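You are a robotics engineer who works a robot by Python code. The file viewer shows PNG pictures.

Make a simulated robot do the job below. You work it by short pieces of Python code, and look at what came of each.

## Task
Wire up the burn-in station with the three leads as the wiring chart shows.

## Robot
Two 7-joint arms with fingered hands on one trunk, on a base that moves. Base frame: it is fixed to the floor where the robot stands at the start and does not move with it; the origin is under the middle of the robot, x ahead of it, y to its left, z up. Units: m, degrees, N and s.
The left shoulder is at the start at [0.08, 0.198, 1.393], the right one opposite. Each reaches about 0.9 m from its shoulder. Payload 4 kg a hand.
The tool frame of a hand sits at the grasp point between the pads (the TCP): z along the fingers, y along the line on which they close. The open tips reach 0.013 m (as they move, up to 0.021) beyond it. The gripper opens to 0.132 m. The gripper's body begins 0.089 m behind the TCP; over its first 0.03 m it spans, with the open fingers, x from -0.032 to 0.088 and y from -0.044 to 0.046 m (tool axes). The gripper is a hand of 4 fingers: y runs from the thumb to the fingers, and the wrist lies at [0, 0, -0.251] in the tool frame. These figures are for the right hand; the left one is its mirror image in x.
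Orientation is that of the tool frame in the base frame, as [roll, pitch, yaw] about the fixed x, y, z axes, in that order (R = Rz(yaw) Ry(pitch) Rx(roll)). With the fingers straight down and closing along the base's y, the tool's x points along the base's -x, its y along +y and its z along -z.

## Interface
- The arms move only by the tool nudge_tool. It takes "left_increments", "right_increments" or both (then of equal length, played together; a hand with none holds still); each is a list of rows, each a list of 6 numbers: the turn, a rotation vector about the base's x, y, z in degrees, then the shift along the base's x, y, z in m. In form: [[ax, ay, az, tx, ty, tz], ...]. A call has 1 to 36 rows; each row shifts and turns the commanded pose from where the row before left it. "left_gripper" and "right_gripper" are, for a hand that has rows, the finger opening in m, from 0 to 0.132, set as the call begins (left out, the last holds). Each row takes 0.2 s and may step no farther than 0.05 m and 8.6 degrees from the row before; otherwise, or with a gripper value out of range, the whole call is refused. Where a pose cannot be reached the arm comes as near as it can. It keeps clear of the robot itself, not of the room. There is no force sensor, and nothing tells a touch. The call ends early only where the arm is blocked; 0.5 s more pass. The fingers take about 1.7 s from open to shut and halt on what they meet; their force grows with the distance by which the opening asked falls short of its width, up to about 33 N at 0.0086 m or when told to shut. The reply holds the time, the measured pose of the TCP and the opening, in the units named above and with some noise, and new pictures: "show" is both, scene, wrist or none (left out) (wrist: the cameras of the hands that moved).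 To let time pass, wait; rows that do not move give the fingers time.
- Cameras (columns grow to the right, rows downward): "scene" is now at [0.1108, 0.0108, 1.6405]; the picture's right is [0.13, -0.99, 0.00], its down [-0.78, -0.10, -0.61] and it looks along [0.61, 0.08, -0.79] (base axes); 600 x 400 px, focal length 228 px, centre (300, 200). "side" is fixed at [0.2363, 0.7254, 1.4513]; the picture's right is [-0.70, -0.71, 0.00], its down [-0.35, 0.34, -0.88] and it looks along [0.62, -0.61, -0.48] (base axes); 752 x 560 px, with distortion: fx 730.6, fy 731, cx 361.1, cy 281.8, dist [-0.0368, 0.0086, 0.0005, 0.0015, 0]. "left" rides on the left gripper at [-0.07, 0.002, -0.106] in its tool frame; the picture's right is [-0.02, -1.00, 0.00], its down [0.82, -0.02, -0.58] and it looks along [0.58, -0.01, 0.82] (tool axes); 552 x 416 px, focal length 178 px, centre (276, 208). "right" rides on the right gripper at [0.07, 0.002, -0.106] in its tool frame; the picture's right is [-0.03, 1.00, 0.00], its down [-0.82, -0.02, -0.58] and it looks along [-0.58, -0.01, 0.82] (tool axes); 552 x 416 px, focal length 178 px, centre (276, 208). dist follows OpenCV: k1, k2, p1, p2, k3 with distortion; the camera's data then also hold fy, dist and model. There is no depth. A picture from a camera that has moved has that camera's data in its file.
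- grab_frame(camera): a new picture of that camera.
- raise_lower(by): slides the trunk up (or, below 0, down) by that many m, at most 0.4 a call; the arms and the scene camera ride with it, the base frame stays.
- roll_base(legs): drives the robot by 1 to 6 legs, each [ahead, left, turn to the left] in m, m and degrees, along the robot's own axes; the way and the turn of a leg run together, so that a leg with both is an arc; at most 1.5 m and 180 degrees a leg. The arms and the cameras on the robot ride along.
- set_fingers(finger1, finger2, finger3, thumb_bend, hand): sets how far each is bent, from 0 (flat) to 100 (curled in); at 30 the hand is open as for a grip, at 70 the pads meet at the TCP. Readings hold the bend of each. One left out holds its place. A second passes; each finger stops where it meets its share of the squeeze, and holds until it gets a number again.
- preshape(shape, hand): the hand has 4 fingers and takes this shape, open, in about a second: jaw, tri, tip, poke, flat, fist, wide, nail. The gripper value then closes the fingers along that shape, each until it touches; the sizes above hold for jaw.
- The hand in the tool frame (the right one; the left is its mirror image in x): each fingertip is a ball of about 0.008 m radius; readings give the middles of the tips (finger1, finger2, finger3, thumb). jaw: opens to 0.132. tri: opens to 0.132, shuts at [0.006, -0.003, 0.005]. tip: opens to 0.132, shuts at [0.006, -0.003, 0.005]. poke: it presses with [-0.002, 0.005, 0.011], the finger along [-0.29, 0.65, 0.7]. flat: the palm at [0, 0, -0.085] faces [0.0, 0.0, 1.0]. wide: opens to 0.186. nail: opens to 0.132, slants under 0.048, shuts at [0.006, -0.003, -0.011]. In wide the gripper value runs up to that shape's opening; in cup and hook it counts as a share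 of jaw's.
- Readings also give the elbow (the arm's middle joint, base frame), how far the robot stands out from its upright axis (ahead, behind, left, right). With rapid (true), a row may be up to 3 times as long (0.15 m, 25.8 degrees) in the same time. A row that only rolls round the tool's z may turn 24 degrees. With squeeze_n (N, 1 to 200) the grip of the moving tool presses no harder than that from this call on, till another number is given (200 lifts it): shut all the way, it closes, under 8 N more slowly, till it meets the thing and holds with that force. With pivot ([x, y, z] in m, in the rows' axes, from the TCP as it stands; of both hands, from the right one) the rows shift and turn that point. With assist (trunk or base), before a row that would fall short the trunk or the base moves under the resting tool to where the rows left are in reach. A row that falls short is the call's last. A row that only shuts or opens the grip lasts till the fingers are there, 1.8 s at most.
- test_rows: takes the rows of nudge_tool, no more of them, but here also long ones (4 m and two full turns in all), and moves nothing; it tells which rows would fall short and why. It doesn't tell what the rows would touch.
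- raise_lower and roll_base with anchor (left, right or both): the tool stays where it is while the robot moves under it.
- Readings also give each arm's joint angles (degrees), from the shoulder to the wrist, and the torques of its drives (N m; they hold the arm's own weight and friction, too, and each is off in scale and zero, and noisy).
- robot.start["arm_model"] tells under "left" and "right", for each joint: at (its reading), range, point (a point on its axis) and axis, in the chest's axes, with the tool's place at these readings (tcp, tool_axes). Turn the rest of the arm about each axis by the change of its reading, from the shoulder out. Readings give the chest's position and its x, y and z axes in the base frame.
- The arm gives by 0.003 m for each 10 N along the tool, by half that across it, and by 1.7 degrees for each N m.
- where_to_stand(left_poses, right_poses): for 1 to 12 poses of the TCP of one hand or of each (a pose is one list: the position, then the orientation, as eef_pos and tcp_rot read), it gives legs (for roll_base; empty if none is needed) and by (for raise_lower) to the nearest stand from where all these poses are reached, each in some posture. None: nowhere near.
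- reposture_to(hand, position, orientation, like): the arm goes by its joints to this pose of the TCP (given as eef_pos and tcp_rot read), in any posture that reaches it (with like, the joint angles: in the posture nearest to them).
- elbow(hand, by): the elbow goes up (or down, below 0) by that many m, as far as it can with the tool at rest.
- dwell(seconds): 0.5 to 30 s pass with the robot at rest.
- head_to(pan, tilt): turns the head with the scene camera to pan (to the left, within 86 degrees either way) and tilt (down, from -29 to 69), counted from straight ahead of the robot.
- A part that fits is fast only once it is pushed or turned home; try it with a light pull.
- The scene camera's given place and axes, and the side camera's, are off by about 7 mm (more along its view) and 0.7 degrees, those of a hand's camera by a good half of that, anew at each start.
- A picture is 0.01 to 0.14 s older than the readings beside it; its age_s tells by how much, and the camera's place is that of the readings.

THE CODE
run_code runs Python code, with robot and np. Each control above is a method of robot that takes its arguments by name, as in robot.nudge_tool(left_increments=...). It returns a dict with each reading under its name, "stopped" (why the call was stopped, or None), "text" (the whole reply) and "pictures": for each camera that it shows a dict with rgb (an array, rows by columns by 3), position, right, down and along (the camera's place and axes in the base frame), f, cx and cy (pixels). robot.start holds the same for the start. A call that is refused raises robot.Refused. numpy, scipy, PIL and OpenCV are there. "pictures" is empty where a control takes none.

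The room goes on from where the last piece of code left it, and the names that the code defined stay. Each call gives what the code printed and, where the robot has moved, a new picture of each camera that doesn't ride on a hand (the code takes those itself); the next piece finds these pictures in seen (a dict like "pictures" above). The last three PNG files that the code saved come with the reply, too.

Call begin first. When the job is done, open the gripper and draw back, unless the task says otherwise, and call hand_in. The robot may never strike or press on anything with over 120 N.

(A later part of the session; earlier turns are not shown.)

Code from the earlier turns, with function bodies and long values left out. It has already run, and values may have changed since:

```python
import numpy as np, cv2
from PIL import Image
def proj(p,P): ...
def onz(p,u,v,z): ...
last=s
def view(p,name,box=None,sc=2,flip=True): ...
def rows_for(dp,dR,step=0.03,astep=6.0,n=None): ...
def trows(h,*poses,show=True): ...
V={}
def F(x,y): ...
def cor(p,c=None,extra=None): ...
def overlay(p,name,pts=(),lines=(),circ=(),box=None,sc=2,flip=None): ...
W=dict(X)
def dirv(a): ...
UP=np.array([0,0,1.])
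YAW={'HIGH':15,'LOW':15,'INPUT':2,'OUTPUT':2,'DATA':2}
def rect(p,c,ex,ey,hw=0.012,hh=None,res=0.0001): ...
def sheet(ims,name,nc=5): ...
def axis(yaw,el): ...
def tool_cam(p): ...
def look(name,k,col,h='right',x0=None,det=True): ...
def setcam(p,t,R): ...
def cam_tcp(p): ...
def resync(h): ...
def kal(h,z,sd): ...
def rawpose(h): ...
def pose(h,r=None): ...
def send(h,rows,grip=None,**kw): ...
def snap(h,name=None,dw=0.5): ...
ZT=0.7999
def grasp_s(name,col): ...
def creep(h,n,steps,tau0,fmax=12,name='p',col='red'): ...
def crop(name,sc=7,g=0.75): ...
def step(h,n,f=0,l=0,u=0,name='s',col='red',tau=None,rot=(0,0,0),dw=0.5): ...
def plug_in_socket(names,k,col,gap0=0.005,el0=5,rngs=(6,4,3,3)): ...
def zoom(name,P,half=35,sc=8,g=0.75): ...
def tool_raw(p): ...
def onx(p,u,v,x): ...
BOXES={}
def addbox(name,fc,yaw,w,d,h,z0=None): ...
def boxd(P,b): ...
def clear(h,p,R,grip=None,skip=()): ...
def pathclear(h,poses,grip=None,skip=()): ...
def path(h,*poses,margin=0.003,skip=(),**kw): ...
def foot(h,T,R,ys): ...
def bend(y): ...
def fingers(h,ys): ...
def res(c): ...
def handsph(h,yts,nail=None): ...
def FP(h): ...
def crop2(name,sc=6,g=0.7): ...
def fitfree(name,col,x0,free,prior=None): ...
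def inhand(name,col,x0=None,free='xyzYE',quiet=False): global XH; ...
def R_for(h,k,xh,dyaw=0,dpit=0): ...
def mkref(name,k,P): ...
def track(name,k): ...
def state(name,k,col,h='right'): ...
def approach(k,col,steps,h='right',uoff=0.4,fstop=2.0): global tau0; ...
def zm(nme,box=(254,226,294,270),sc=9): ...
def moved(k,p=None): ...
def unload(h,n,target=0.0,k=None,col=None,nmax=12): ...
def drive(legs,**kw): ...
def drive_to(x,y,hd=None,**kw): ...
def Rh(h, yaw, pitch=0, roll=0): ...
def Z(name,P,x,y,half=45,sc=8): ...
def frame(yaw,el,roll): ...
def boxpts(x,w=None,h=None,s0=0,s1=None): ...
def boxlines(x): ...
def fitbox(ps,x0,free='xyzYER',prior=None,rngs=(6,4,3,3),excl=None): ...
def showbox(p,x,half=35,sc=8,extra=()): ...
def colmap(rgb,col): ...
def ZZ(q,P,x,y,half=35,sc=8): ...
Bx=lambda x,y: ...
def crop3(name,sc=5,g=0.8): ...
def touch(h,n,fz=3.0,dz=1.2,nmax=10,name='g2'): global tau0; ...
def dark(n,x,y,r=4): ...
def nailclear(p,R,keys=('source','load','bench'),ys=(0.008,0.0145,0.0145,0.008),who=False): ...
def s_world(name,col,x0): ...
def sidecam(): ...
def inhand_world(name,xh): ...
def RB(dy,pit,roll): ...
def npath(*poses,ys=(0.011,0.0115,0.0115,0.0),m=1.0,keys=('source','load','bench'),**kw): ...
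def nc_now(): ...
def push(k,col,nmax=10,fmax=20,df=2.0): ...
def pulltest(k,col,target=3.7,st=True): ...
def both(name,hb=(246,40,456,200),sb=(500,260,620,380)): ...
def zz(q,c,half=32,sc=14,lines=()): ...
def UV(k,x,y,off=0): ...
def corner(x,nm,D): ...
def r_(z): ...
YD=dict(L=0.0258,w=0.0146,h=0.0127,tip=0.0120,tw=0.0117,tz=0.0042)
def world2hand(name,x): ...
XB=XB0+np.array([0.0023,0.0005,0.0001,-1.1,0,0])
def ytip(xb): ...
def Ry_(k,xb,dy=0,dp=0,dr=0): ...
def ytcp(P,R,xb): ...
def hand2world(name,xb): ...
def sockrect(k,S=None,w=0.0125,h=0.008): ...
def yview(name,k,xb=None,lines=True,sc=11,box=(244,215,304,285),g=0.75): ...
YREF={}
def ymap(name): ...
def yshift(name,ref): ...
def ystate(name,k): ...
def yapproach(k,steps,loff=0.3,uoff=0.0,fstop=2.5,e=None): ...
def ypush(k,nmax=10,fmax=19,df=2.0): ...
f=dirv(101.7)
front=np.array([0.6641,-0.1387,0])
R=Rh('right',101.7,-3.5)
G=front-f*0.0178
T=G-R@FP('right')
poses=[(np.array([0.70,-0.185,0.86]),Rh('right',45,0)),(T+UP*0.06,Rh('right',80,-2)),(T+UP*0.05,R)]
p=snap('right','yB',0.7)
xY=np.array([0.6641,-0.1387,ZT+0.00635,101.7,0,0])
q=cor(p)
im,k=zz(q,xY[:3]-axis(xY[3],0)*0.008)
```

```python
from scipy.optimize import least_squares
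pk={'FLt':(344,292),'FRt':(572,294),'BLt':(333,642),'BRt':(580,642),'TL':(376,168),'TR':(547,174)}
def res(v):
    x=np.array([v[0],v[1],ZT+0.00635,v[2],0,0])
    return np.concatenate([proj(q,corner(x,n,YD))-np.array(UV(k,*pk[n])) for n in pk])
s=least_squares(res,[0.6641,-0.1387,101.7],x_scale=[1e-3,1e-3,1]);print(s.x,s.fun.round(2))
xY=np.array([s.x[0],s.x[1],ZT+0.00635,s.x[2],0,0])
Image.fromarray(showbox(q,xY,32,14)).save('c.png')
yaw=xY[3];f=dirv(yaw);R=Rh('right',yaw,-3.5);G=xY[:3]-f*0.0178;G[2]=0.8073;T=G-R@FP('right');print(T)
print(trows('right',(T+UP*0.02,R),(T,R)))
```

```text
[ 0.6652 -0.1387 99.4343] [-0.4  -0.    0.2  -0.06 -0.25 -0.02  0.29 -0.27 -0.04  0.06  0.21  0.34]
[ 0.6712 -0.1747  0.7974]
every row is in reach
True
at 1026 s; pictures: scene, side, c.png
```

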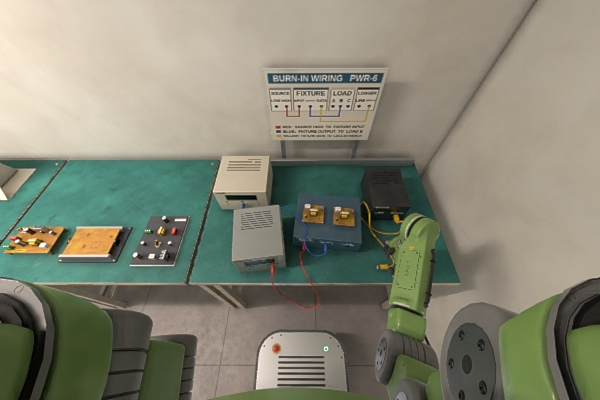

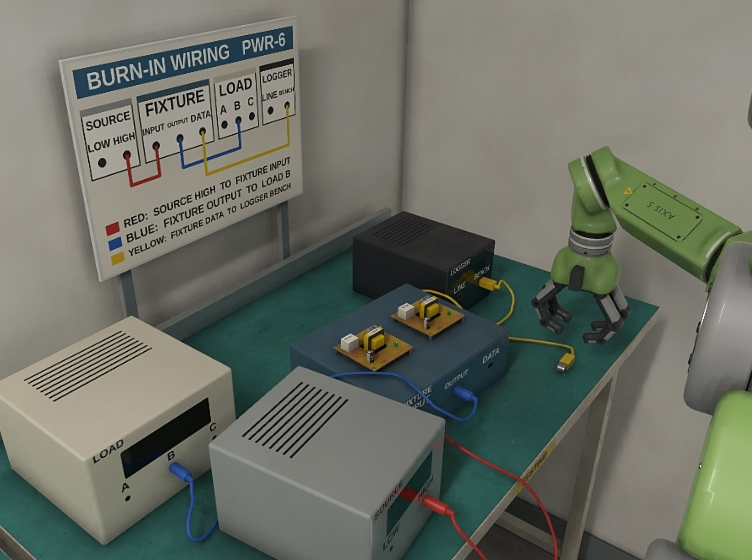

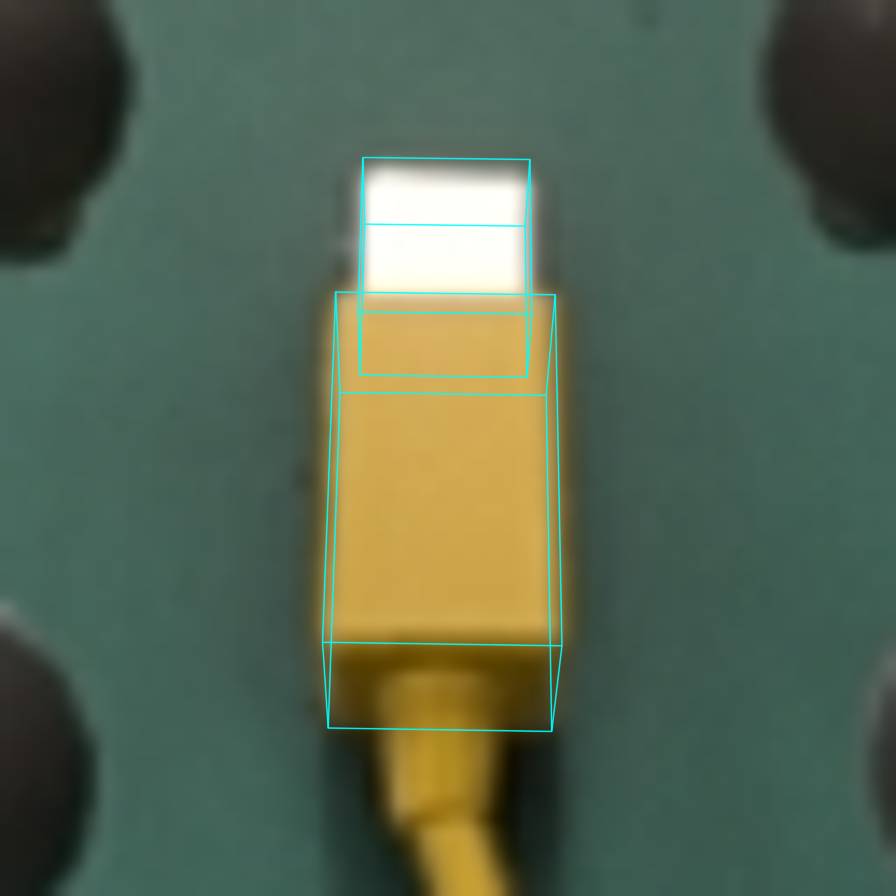

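```python
l=dirv(yaw+90)
for uv in [(560,480),(570,505),(585,527),(605,533),(640,528),(680,514),(720,498)]:
    P=onz(q,*F(*uv),ZT+0.003)-xY[:3];print(uv,round(P@f*1000,1),round(P@l*1000,1))
print(last['right_fingertips'])
view(V['yG'],'a.png',box=(176,140,376,300),sc=5)
print([k for k in V][-40:])
```

```text
(560, 480) -33.7 -0.5
(570, 505) -44.8 -4.8
(585, 527) -53.8 -10.9
(605, 533) -56.1 -18.9
(640, 528) -53.8 -33.2
(680, 514) -47.8 -50.5
(720, 498) -40.6 -68.6
[[0.0181, 0.023, -0.0101], [-0.018, 0.023, -0.0107], [-0.0179, -0.0224, -0.011], [0.0182, -0.0231, -0.0108]]
['q4', 'o', 'Bs1', 'Bs2', 'f1', 'f2', 'O1', 'O2', 'a6', 'a7', 'p5', 'p6', 'p7', 'p8', 'Os', 'D1', 'Y1', 'N1', 'N2', 'u0_s', 'u1_s', 'u2_s', 'v0', 'v0_s', 'v1', 'v1_s', 'v2', 'v2_s', 'w0_s', 'w1_s', 'w2_s', 'yA', 'yB', 'yC', 'yG', 'N3', 'p9', 'r0', 'Ns', 'F1']
at 1026 s; pictures: a.png
```

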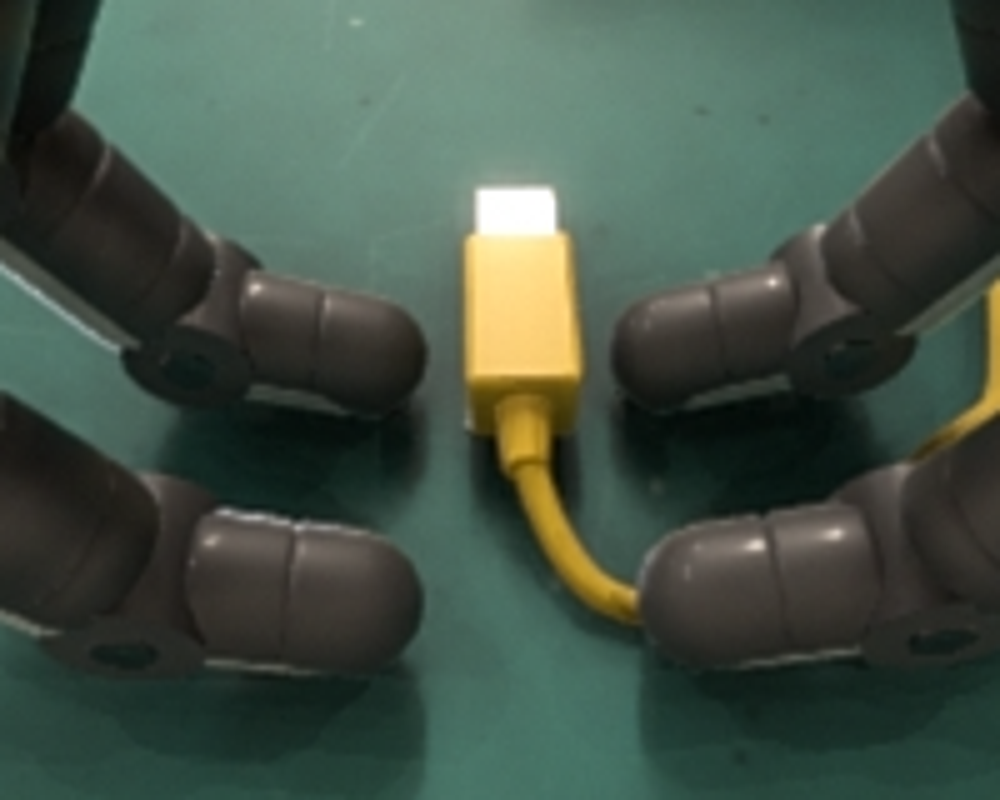

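```python
V['yG1']=V['yG'];XB1=XB.copy()
path('right',(T+UP*0.022,R),grip=0.024,margin=-1,step=0.008,astep=2)
path('right',(T+UP*0.006,R),margin=-1,step=0.004,astep=2)
p=snap('right','g1',0.6)
e=T+UP*0.006-pose('right')[0];print(e)
Image.fromarray(showbox(cor(p),xY,50,9)).save('c.png')
print(world2hand('g1',xY))
```

```text
right at [ 0.6712 -0.1752  0.8201] q [21.3, -20.1, 34.3, 79.7, 139.8, 113.0, -60.2] clear (0.0214, 'bench', np.float64(1.0))
right at [ 0.6715 -0.1749  0.8037] q [21.3, -18.8, 31.9, 78.1, 141.7, 109.2, -58.1] clear (0.0054, 'bench', np.float64(1.0))
[-0.0005 -0.0004 -0.0002]
[0.0359 0.0007 0.0048 0.1782 3.4295 0.0719]
at 1030 s; pictures: scene, side, c.png
```

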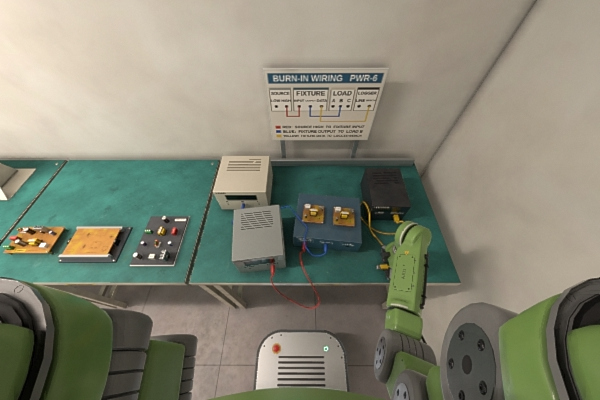

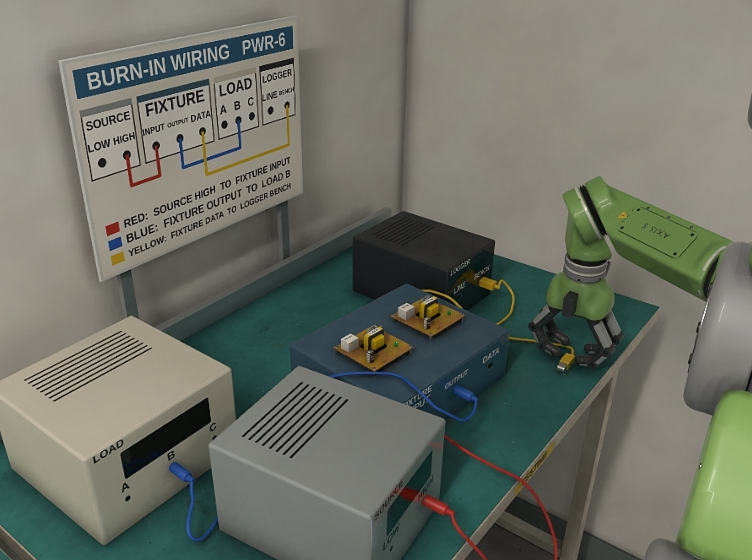

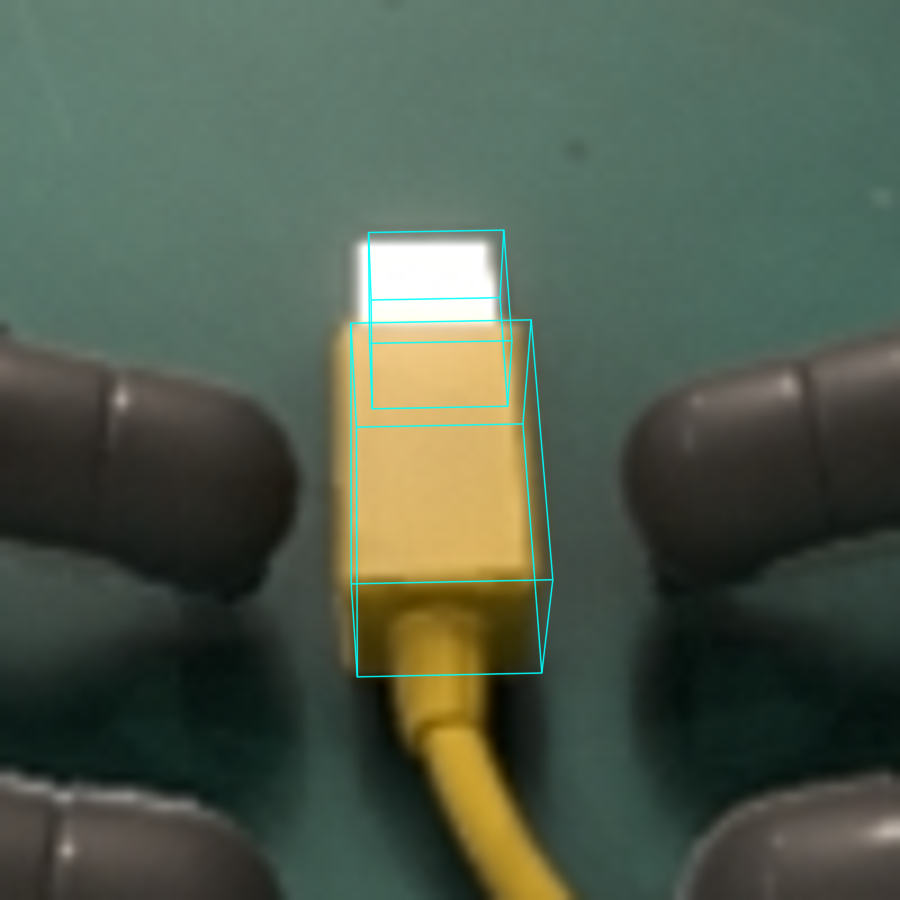

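```python
xY[:3]+=l*0.0011
send('right',rows_for(l*0.0018,(0,0,0),step=0.003))
Fl=touch('right',f,fz=3)
p=V['g2'];print(world2hand('g2',xY),pose('right')[0])
Image.fromarray(showbox(cor(p),xY,50,9)).save('c.png');view(p,'a.png',box=(176,140,376,300),sc=5)
```

```text
g2 tcp [ 0.6705 -0.1751  0.8024] F [-0.1 -0.4 -0.5] [-18.3  20.1 -11.2 -18.2 -20.  -10.7]
g2 tcp [ 0.6707 -0.1753  0.8019] F [-0.1 -0.4 -0.3] [-18.3  20.1 -11.2 -18.2 -20.  -10.7]
g2 tcp [ 0.671  -0.1746  0.8005] F [-0.1 -0.2 -0.1] [-18.3  20.1 -11.2 -18.2 -20.  -10.7]
g2 tcp [ 0.6704 -0.1748  0.7997] F [-0.2 -0.7  0.3] [-18.3  20.1 -11.2 -18.2 -20.  -10.7]
g2 tcp [ 0.6706 -0.1752  0.799 ] F [-0.3 -2.   1.4] [-18.3  20.1 -11.2 -18.2 -20.  -10.7]
g2 tcp [ 0.6707 -0.1754  0.7986] F [ 0.1 -1.9  3.8] [-18.3  20.1 -11.2 -18.2 -20.  -10.7]
[0.0365 0.0006 0.01   0.2287 3.6033 0.1897] [ 0.6707 -0.1754  0.7986]
at 1036 s; pictures: scene, side, c.png, a.png
```

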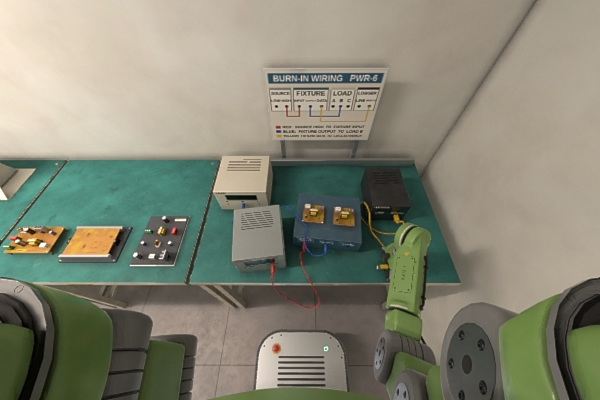

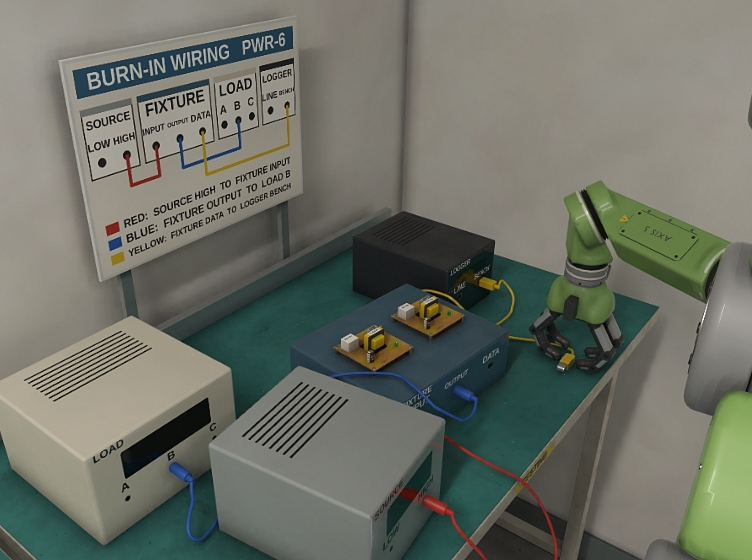

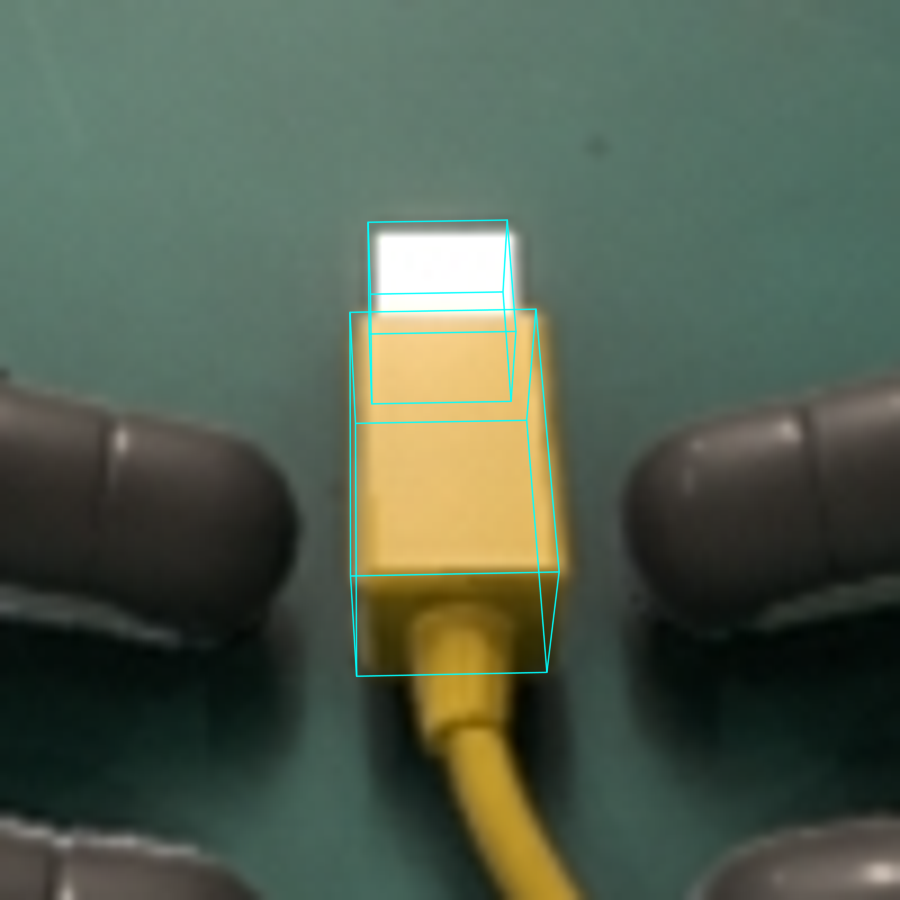

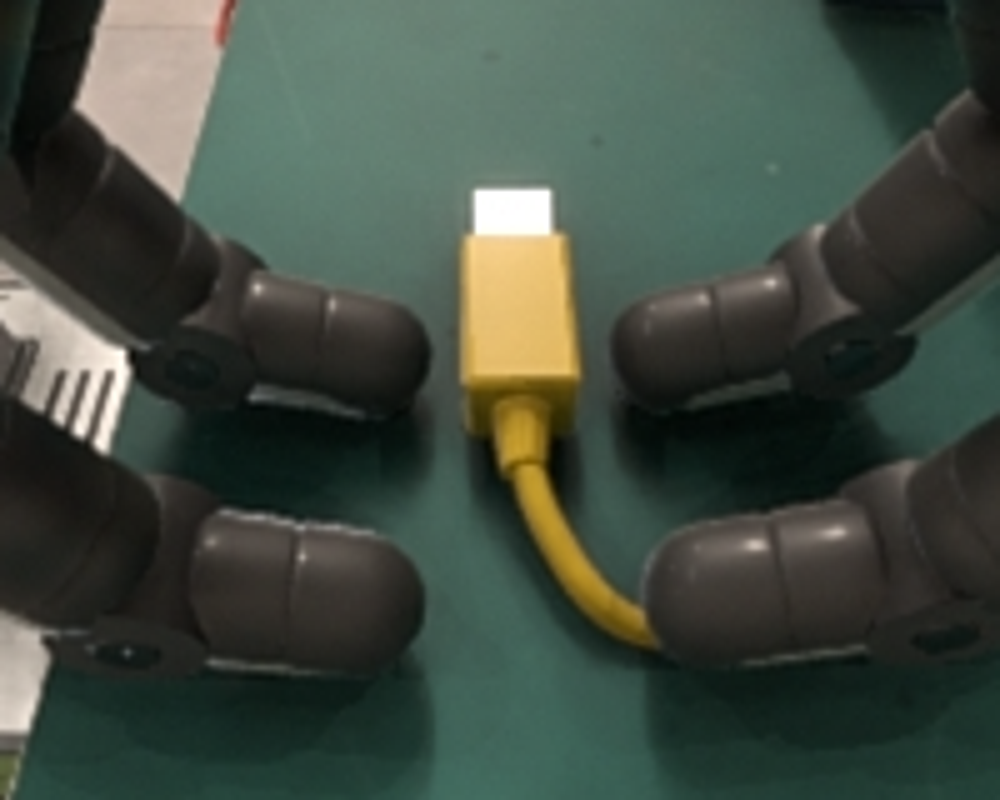

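```python
V['yG']=V['g2']
Z=[[0,0,0,0,0,0]]
send('right',Z*4,grip=0.0,squeeze_n=12);print(last['right_fingertips'])
snap('right','c1',0.5)
send('right',Z*3,grip=0.0,squeeze_n=25);print(last['right_fingertips'])
snap('right','c2',0.5)
send('right',rows_for(UP*0.02,(0,0,0),step=0.004))
p=snap('right','c3',0.6);print(last['right_fingertips'],pose('right')[0])
view(p,'a.png',box=(176,140,376,300),sc=5)
sheet([overlay(tool_cam(cor(V[n])),None,lines=boxlines(XB1)[:7],box=(244,205,304,275),sc=9) for n in ['c2','c3','N3']],'b.png',3)
```

```text
[[0.0181, 0.0034, -0.0105], [-0.0174, 0.0129, -0.0117], [-0.0174, -0.0134, -0.0121], [0.0178, -0.01, -0.0121]]
[[0.0181, -0.0005, -0.013], [-0.0174, 0.0129, -0.0117], [-0.0182, -0.0131, -0.0109], [0.0186, -0.0085, -0.0117]]
[[0.0181, -0.0005, -0.013], [-0.019, 0.0129, -0.0107], [-0.0182, -0.0131, -0.0109], [0.0186, -0.0085, -0.0117]] [ 0.6699 -0.1753  0.8166]
at 1043 s; pictures: scene, side, a.png, b.png
```

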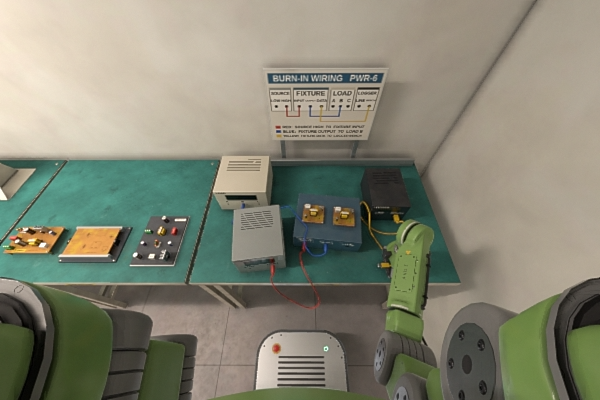

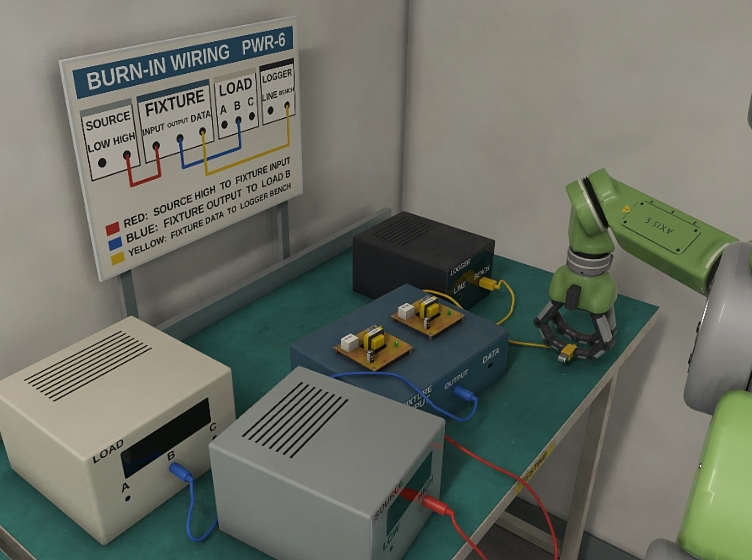

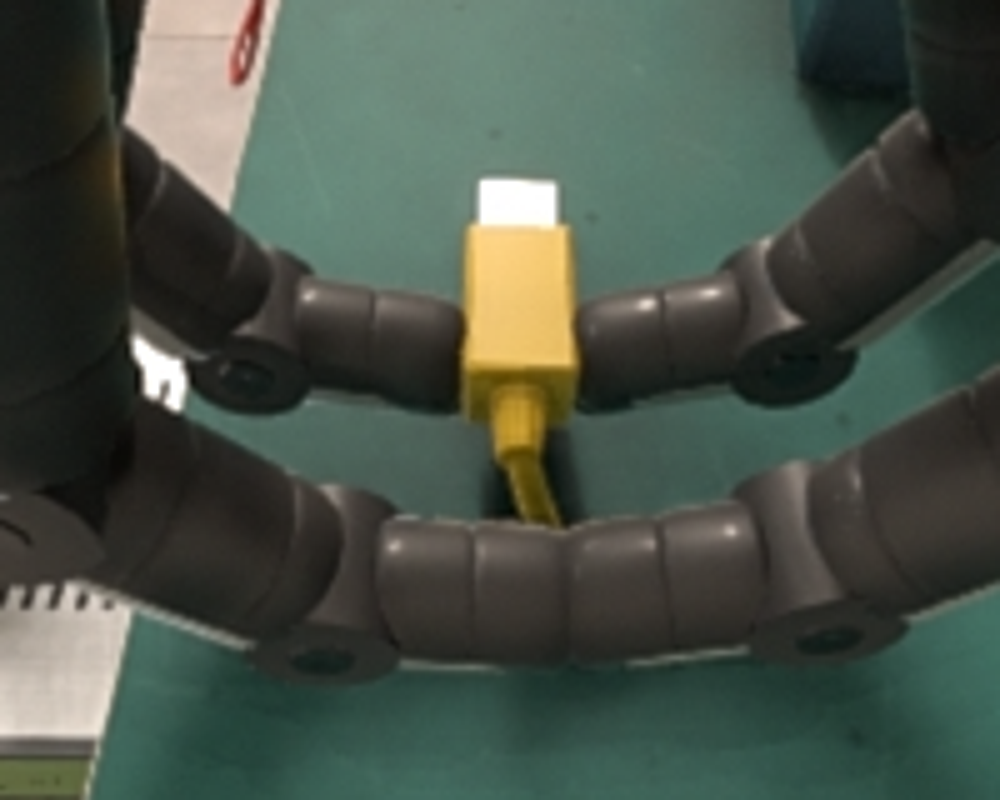

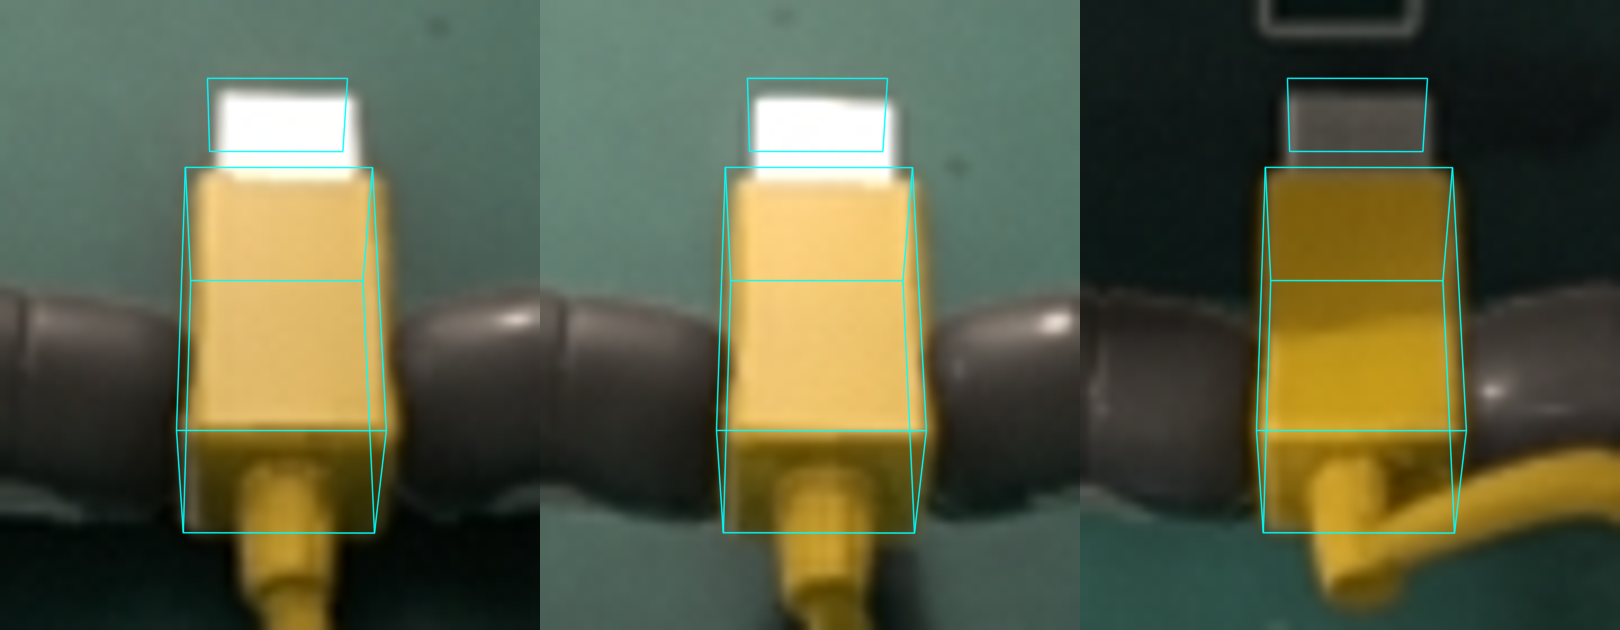

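```python
XB=XB1+np.array([-0.0005,-0.0006,0,-0.2,0,0])
k='DATA';n=dirv(YAW[k]);Rk=Ry_(k,XB)
T14=ytcp(W[k]-n*0.014,Rk,XB);Tend=ytcp(W[k]+n*0.013,Rk,XB);print(T14,Tend)
ys=(0.0,0.013,0.013,0.008)
print(nailclear(Tend,Rk,('fixture','boards','bench','source'),ys,True))
S=handsph('right',ys,nail=True);P=Tend+S[:,:3]@Rk.T
bp=np.array([W['OUTPUT']-n*t for t in np.linspace(0,0.045,10)])
print('blue',(np.linalg.norm(P[:,None]-bp[None],axis=2)-S[:,3:4]).min()-0.008)
p0,R0=pose('right')
poses=[(np.array([p0[0],p0[1],0.845]),R0),(np.array([0.655,-0.15,0.85]),Rh('right',55,-3.5)),(np.array([0.632,-0.10,0.845]),Rh('right',15,-3.7)),(ytcp(W[k]-n*0.03,Rk,XB)+np.array([0,-0.03,0.004]),Rk),(ytcp(W[k]-n*0.03,Rk,XB),Rk)]
print(trows('right',*poses,(Tend,Rk)))
for p,Rr in poses: print(p,p+Rr@Rh('right',0).T@ytip(XB),nailclear(p,Rr,('fixture','logger','bench'),ys))
```

```text
[ 0.6476 -0.0134  0.8357] [ 0.6746 -0.0128  0.8357]
fixture 6.2 [-0.018  -0.0469 -0.0413  0.0098]
boards 32.1 [-0.05  -0.007 -0.11   0.007]
bench 37.5 [-0.018  0.013 -0.011  0.008]
source 169.0 [ 0.018   0.046  -0.05    0.0098]
{'fixture': 6.2, 'boards': 32.1, 'bench': 37.5, 'source': 169.0}
blue 0.023611816498489126
every row is in reach
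True
[ 0.6699 -0.1753  0.845 ] [ 0.6626 -0.125   0.8544] {'fixture': 81.9, 'logger': 140.8, 'bench': 46.9}
[ 0.655 -0.15   0.85 ] [ 0.6849 -0.109   0.8595] {'fixture': 81.3, 'logger': 150.3, 'bench': 52.0}
[ 0.632 -0.1    0.845] [ 0.6813 -0.0878  0.8543] {'fixture': 61.7, 'logger': 170.7, 'bench': 46.9}
[ 0.6316 -0.0438  0.8397] [ 0.6824 -0.0422  0.8488] {'fixture': 51.8, 'logger': 174.7, 'bench': 41.5}
[ 0.6316 -0.0138  0.8357] [ 0.6824 -0.0122  0.8448] {'fixture': 48.1, 'logger': 183.6, 'bench': 37.5}
at 1043 s; pictures: scene, side
```

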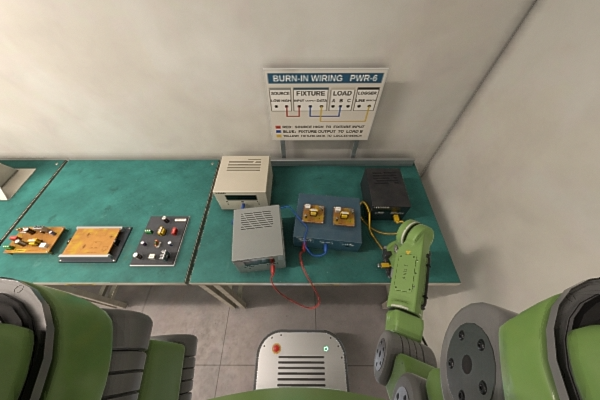

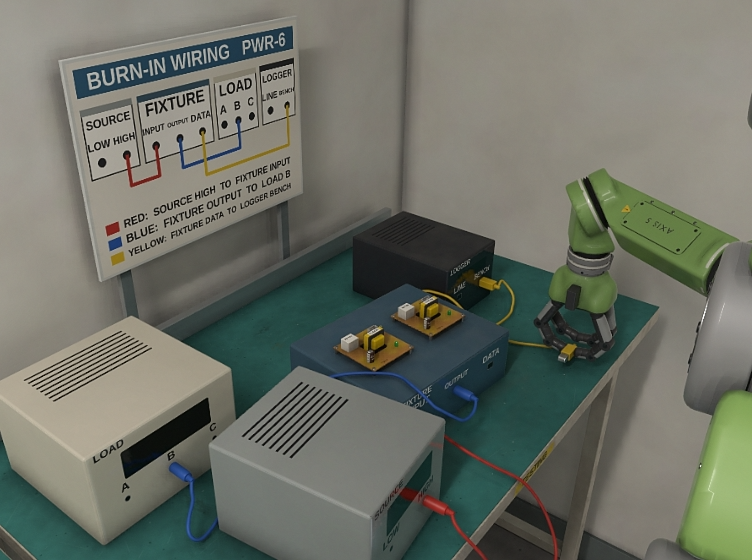

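```python
npath(*poses[:3],ys=ys,keys=('fixture','logger','bench'),step=0.008,astep=3.5)
p=snap('right','m1',0.6);view(p,'a.png')
sheet([overlay(tool_cam(cor(V[n_])),None,lines=boxlines(XB)[:7],box=(244,205,304,275),sc=9) for n_ in ['c3','m1']],'b.png',2)
print(last['right_fingertips'])
```

```text
clear (20.5, 'bench', np.float64(0.07))
right at [ 0.6318 -0.1004  0.8449] q [10.2, -23.6, 29.6, 93.4, 132.4, 129.1, 25.5] clear (0.0205, 'bench', np.float64(0.07))
[[0.0181, -0.0005, -0.013], [-0.019, 0.0129, -0.0107], [-0.0182, -0.0131, -0.0109], [0.0186, -0.0085, -0.0117]]
at 1050 s; pictures: scene, side, a.png, b.png
```

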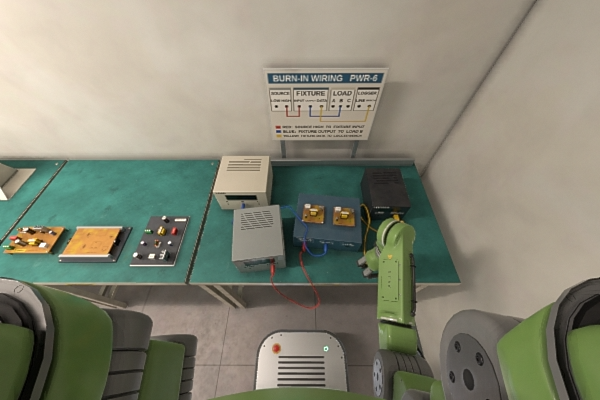

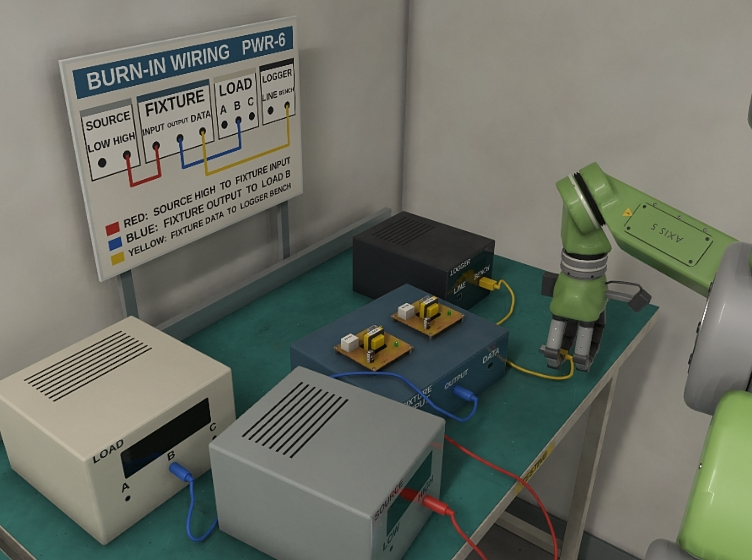

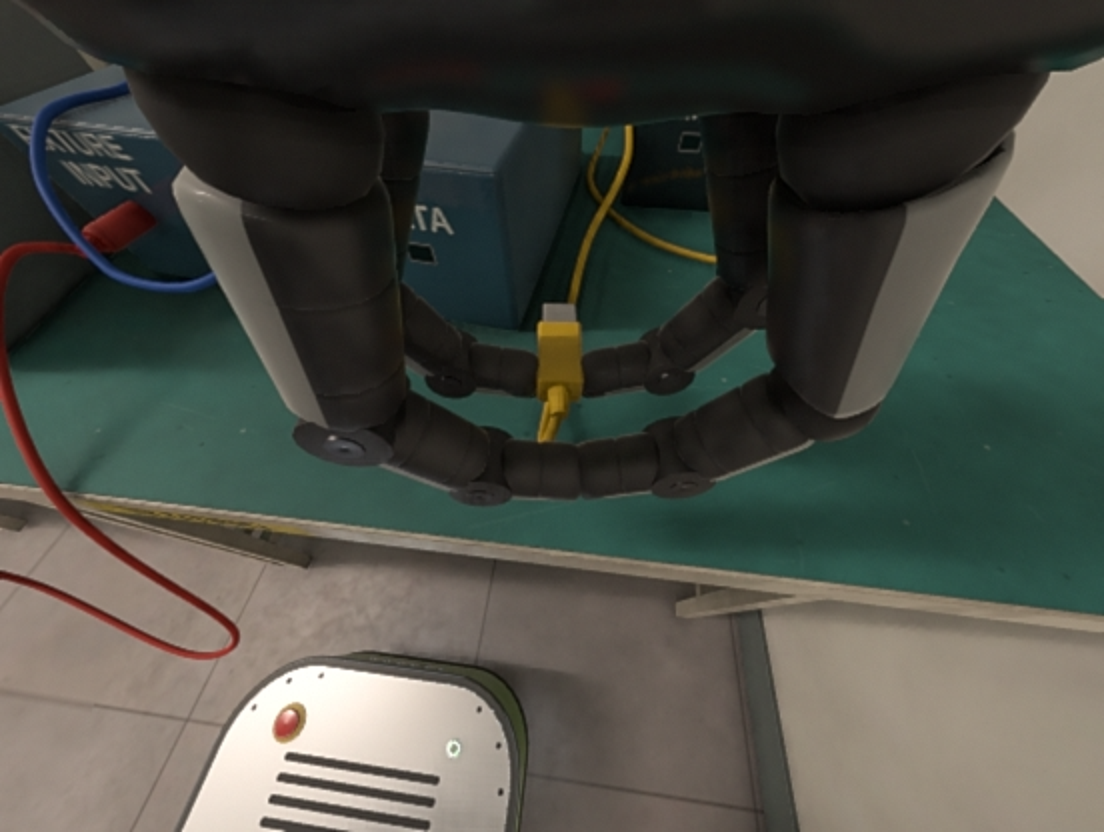

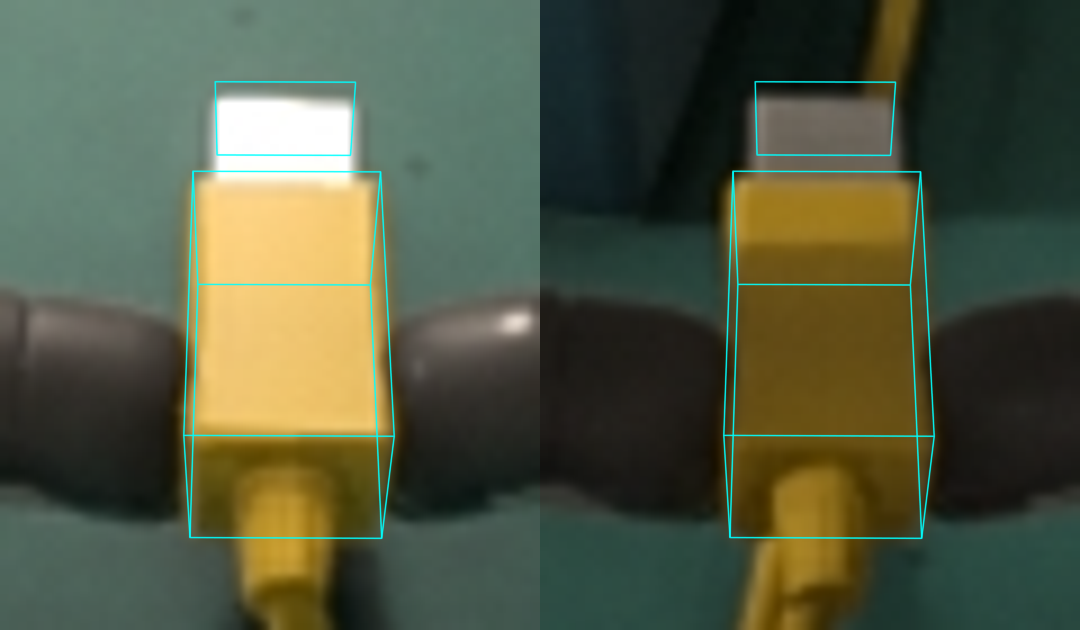

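```python
npath(*poses[3:],ys=ys,keys=('fixture','logger','bench'),step=0.006,astep=2.5)
p=snap('right','m2',0.6);view(p,'a.png')
npath((T14,Rk),ys=ys,keys=('fixture','logger','bench'),step=0.004,astep=2.5)
p=snap('right','Dd',0.7)
Image.fromarray(np.hstack([yview('Dd',k,box=(244,215,304,295),sc=10),yview('Dd',k,lines=False,box=(244,215,304,295),sc=10)])).save('b.png')
q=cor(p);im=rect(q,W[k],dirv(YAW[k]-90),-UP,0.016,0.012,0.00004)
im=(255*(im/255.)**0.55).astype(np.uint8).copy()
H_,W_=im.shape[:2];cv2.line(im,(W_//2,0),(W_//2,H_),(0,255,255),1);cv2.line(im,(0,H_//2),(W_,H_//2),(0,255,255),1)
Image.fromarray(im).save('c.png')
xw=hand2world('Dd',XB);print(xw,ytip(xw),W[k])
```

```text
clear (37.5, 'bench', np.float64(2.0))
right at [ 0.6312 -0.0132  0.836 ] q [-6.1, -19.8, 24.8, 93.7, 134.9, 128.1, 55.2] clear (0.0375, 'bench', np.float64(2.0))
clear (32.4, 'fixture', np.float64(1.0))
right at [ 0.6476 -0.0141  0.8361] q [-4.9, -16.4, 25.0, 90.2, 134.2, 129.1, 53.0] clear (0.0289, 'fixture', np.float64(1.0))
[ 0.6857 -0.0128  0.8447  1.4315 -0.3513 -0.1068] [ 0.6987 -0.0125  0.8446] [ 0.7124 -0.0115  0.8448]
at 1057 s; pictures: scene, side, a.png, b.png, c.png
```

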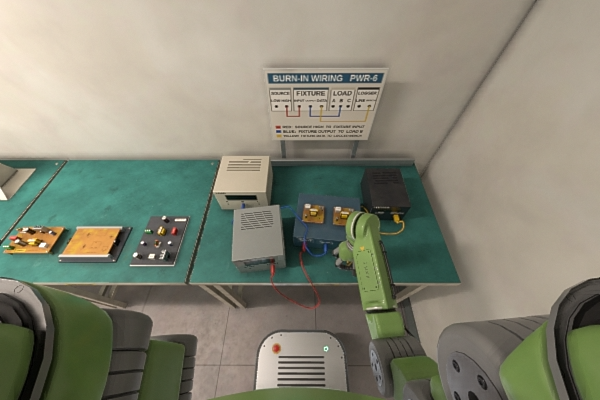

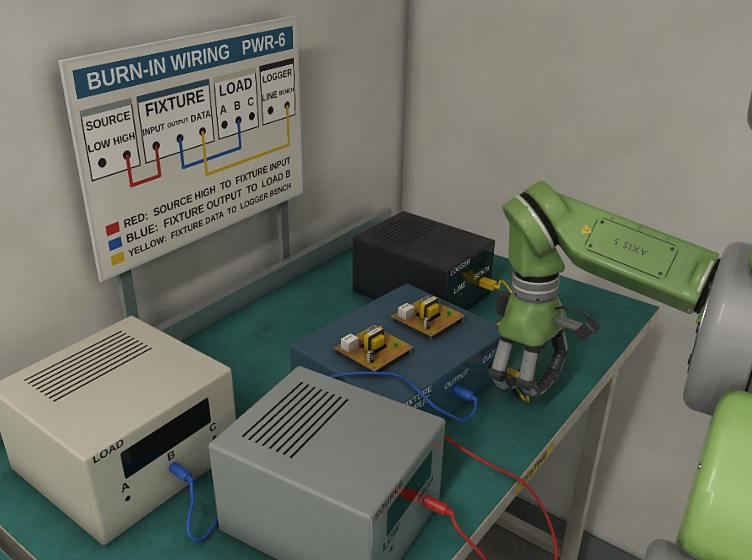

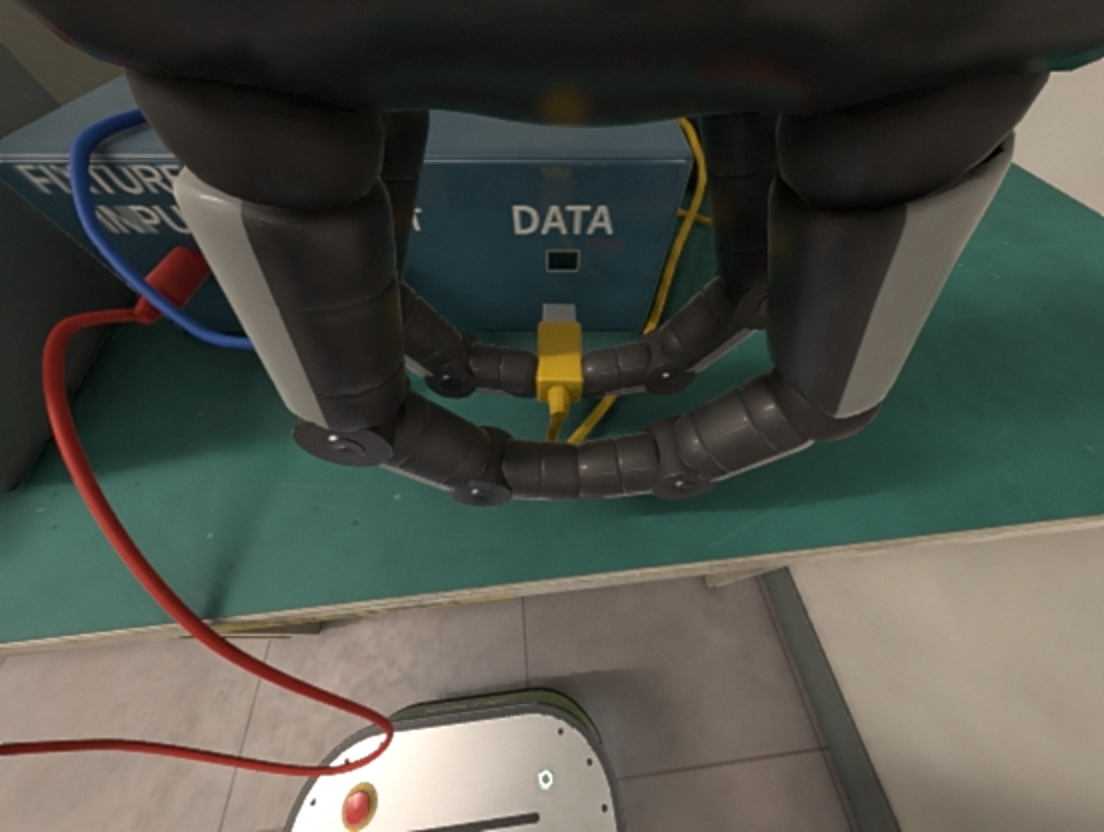

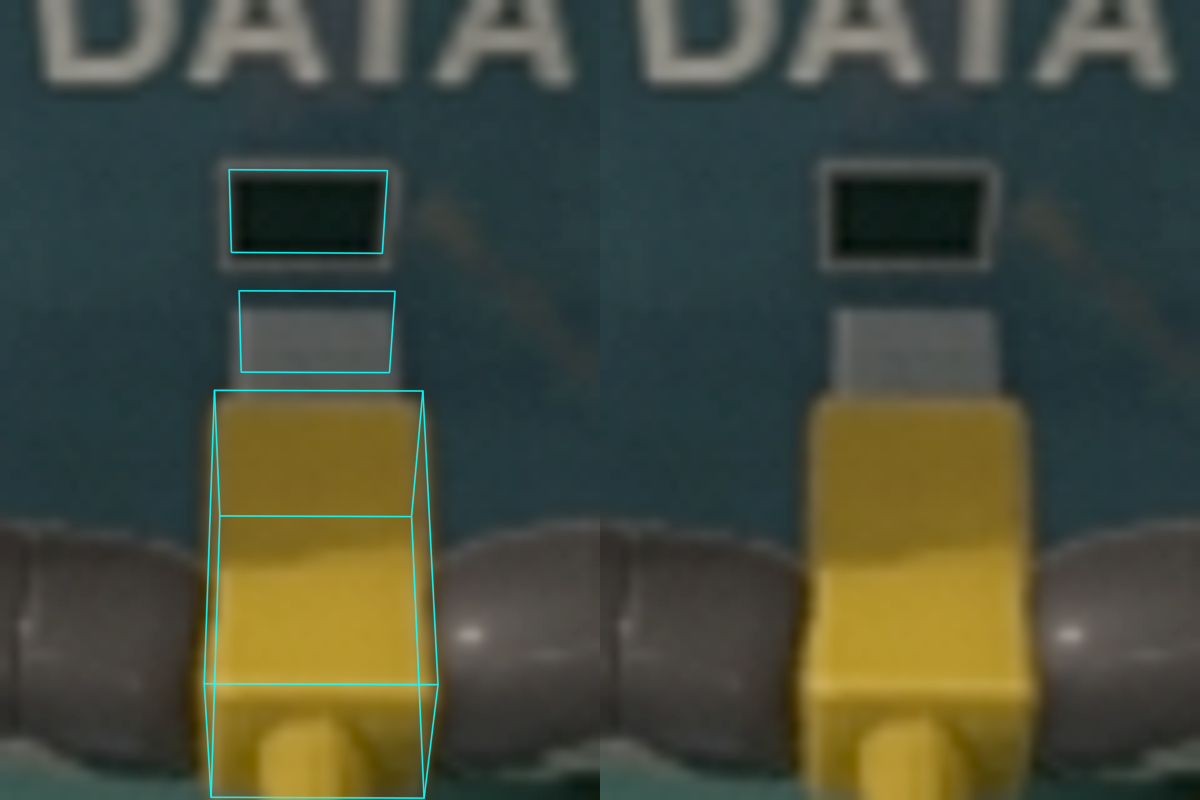

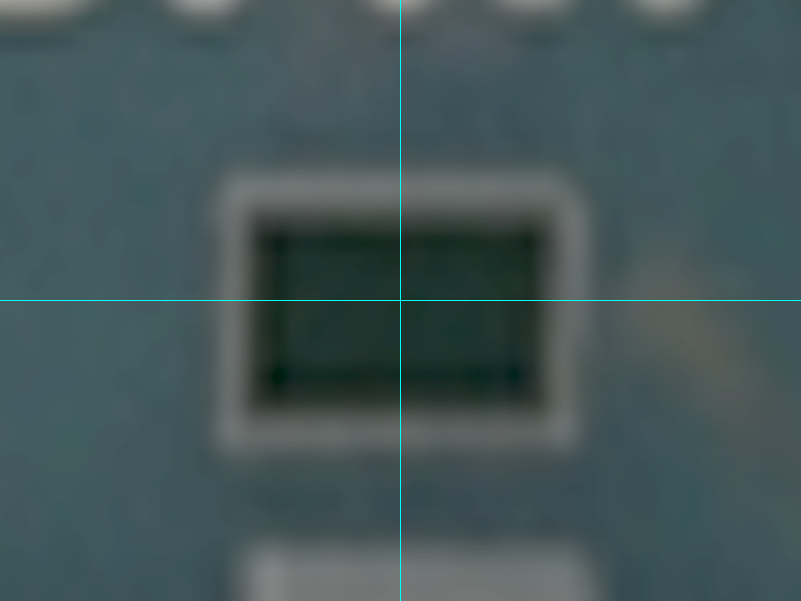

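```python
mkref('Dd',k,W[k]-UP*0.0005);YREF['n']='Dd';e=ystate('Dd',k)
tau0=np.array(last['right_joint torques'])
nm,e=yapproach(k,[5,4,2],loff=0.0,e=e)
sheet([yview(a,k,lines=False,box=(249,225,299,280),sc=10) for a in nm],'a.png',3)
```

```text
tip->sock [13.2  0.7  0.2] match 0.99 yaw/el/roll 0.1 [-0.4 -0.1] slip px(right,down) [array([-0., -0.], dtype=float32), array([0., 0.], dtype=float32)]
a0 tcp [ 0.6528 -0.0138  0.8364] F [-0.2 -0.5 -0.1] [-19.   12.9 -10.7 -18.2 -13.1 -10.9]
   tip->sock [ 8.   0.2 -0.4] match 0.98 yaw/el/roll 0.1 [-0.4 -0.1] slip px(right,down) [array([0., 0.], dtype=float32), array([0.1, 0.1], dtype=float32)]
a1 tcp [ 0.6566 -0.0134  0.8362] F [-0.2 -0.3 -0.1] [-19.   12.9 -10.7 -18.2 -13.1 -10.9]
   tip->sock [ 4.5 -0.4 -0.2] match 0.98 yaw/el/roll 0.3 [-0.3 -0.1] slip px(right,down) [array([ 0.1, -0. ], dtype=float32), array([0.1, 0.2], dtype=float32)]
a2 tcp [ 0.6585 -0.0132  0.8361] F [-0.6 -0.6  0. ] [-19.   12.9 -10.7 -18.2 -13.1 -10.9]
   tip->sock [ 2.6 -0.9 -0.1] match 0.97 yaw/el/roll 0.2 [-0.3 -0.2] slip px(right,down) [array([ 0.2, -0.1], dtype=float32), array([0. , 0.2], dtype=float32)]
at 1060 s; pictures: scene, side, a.png
```

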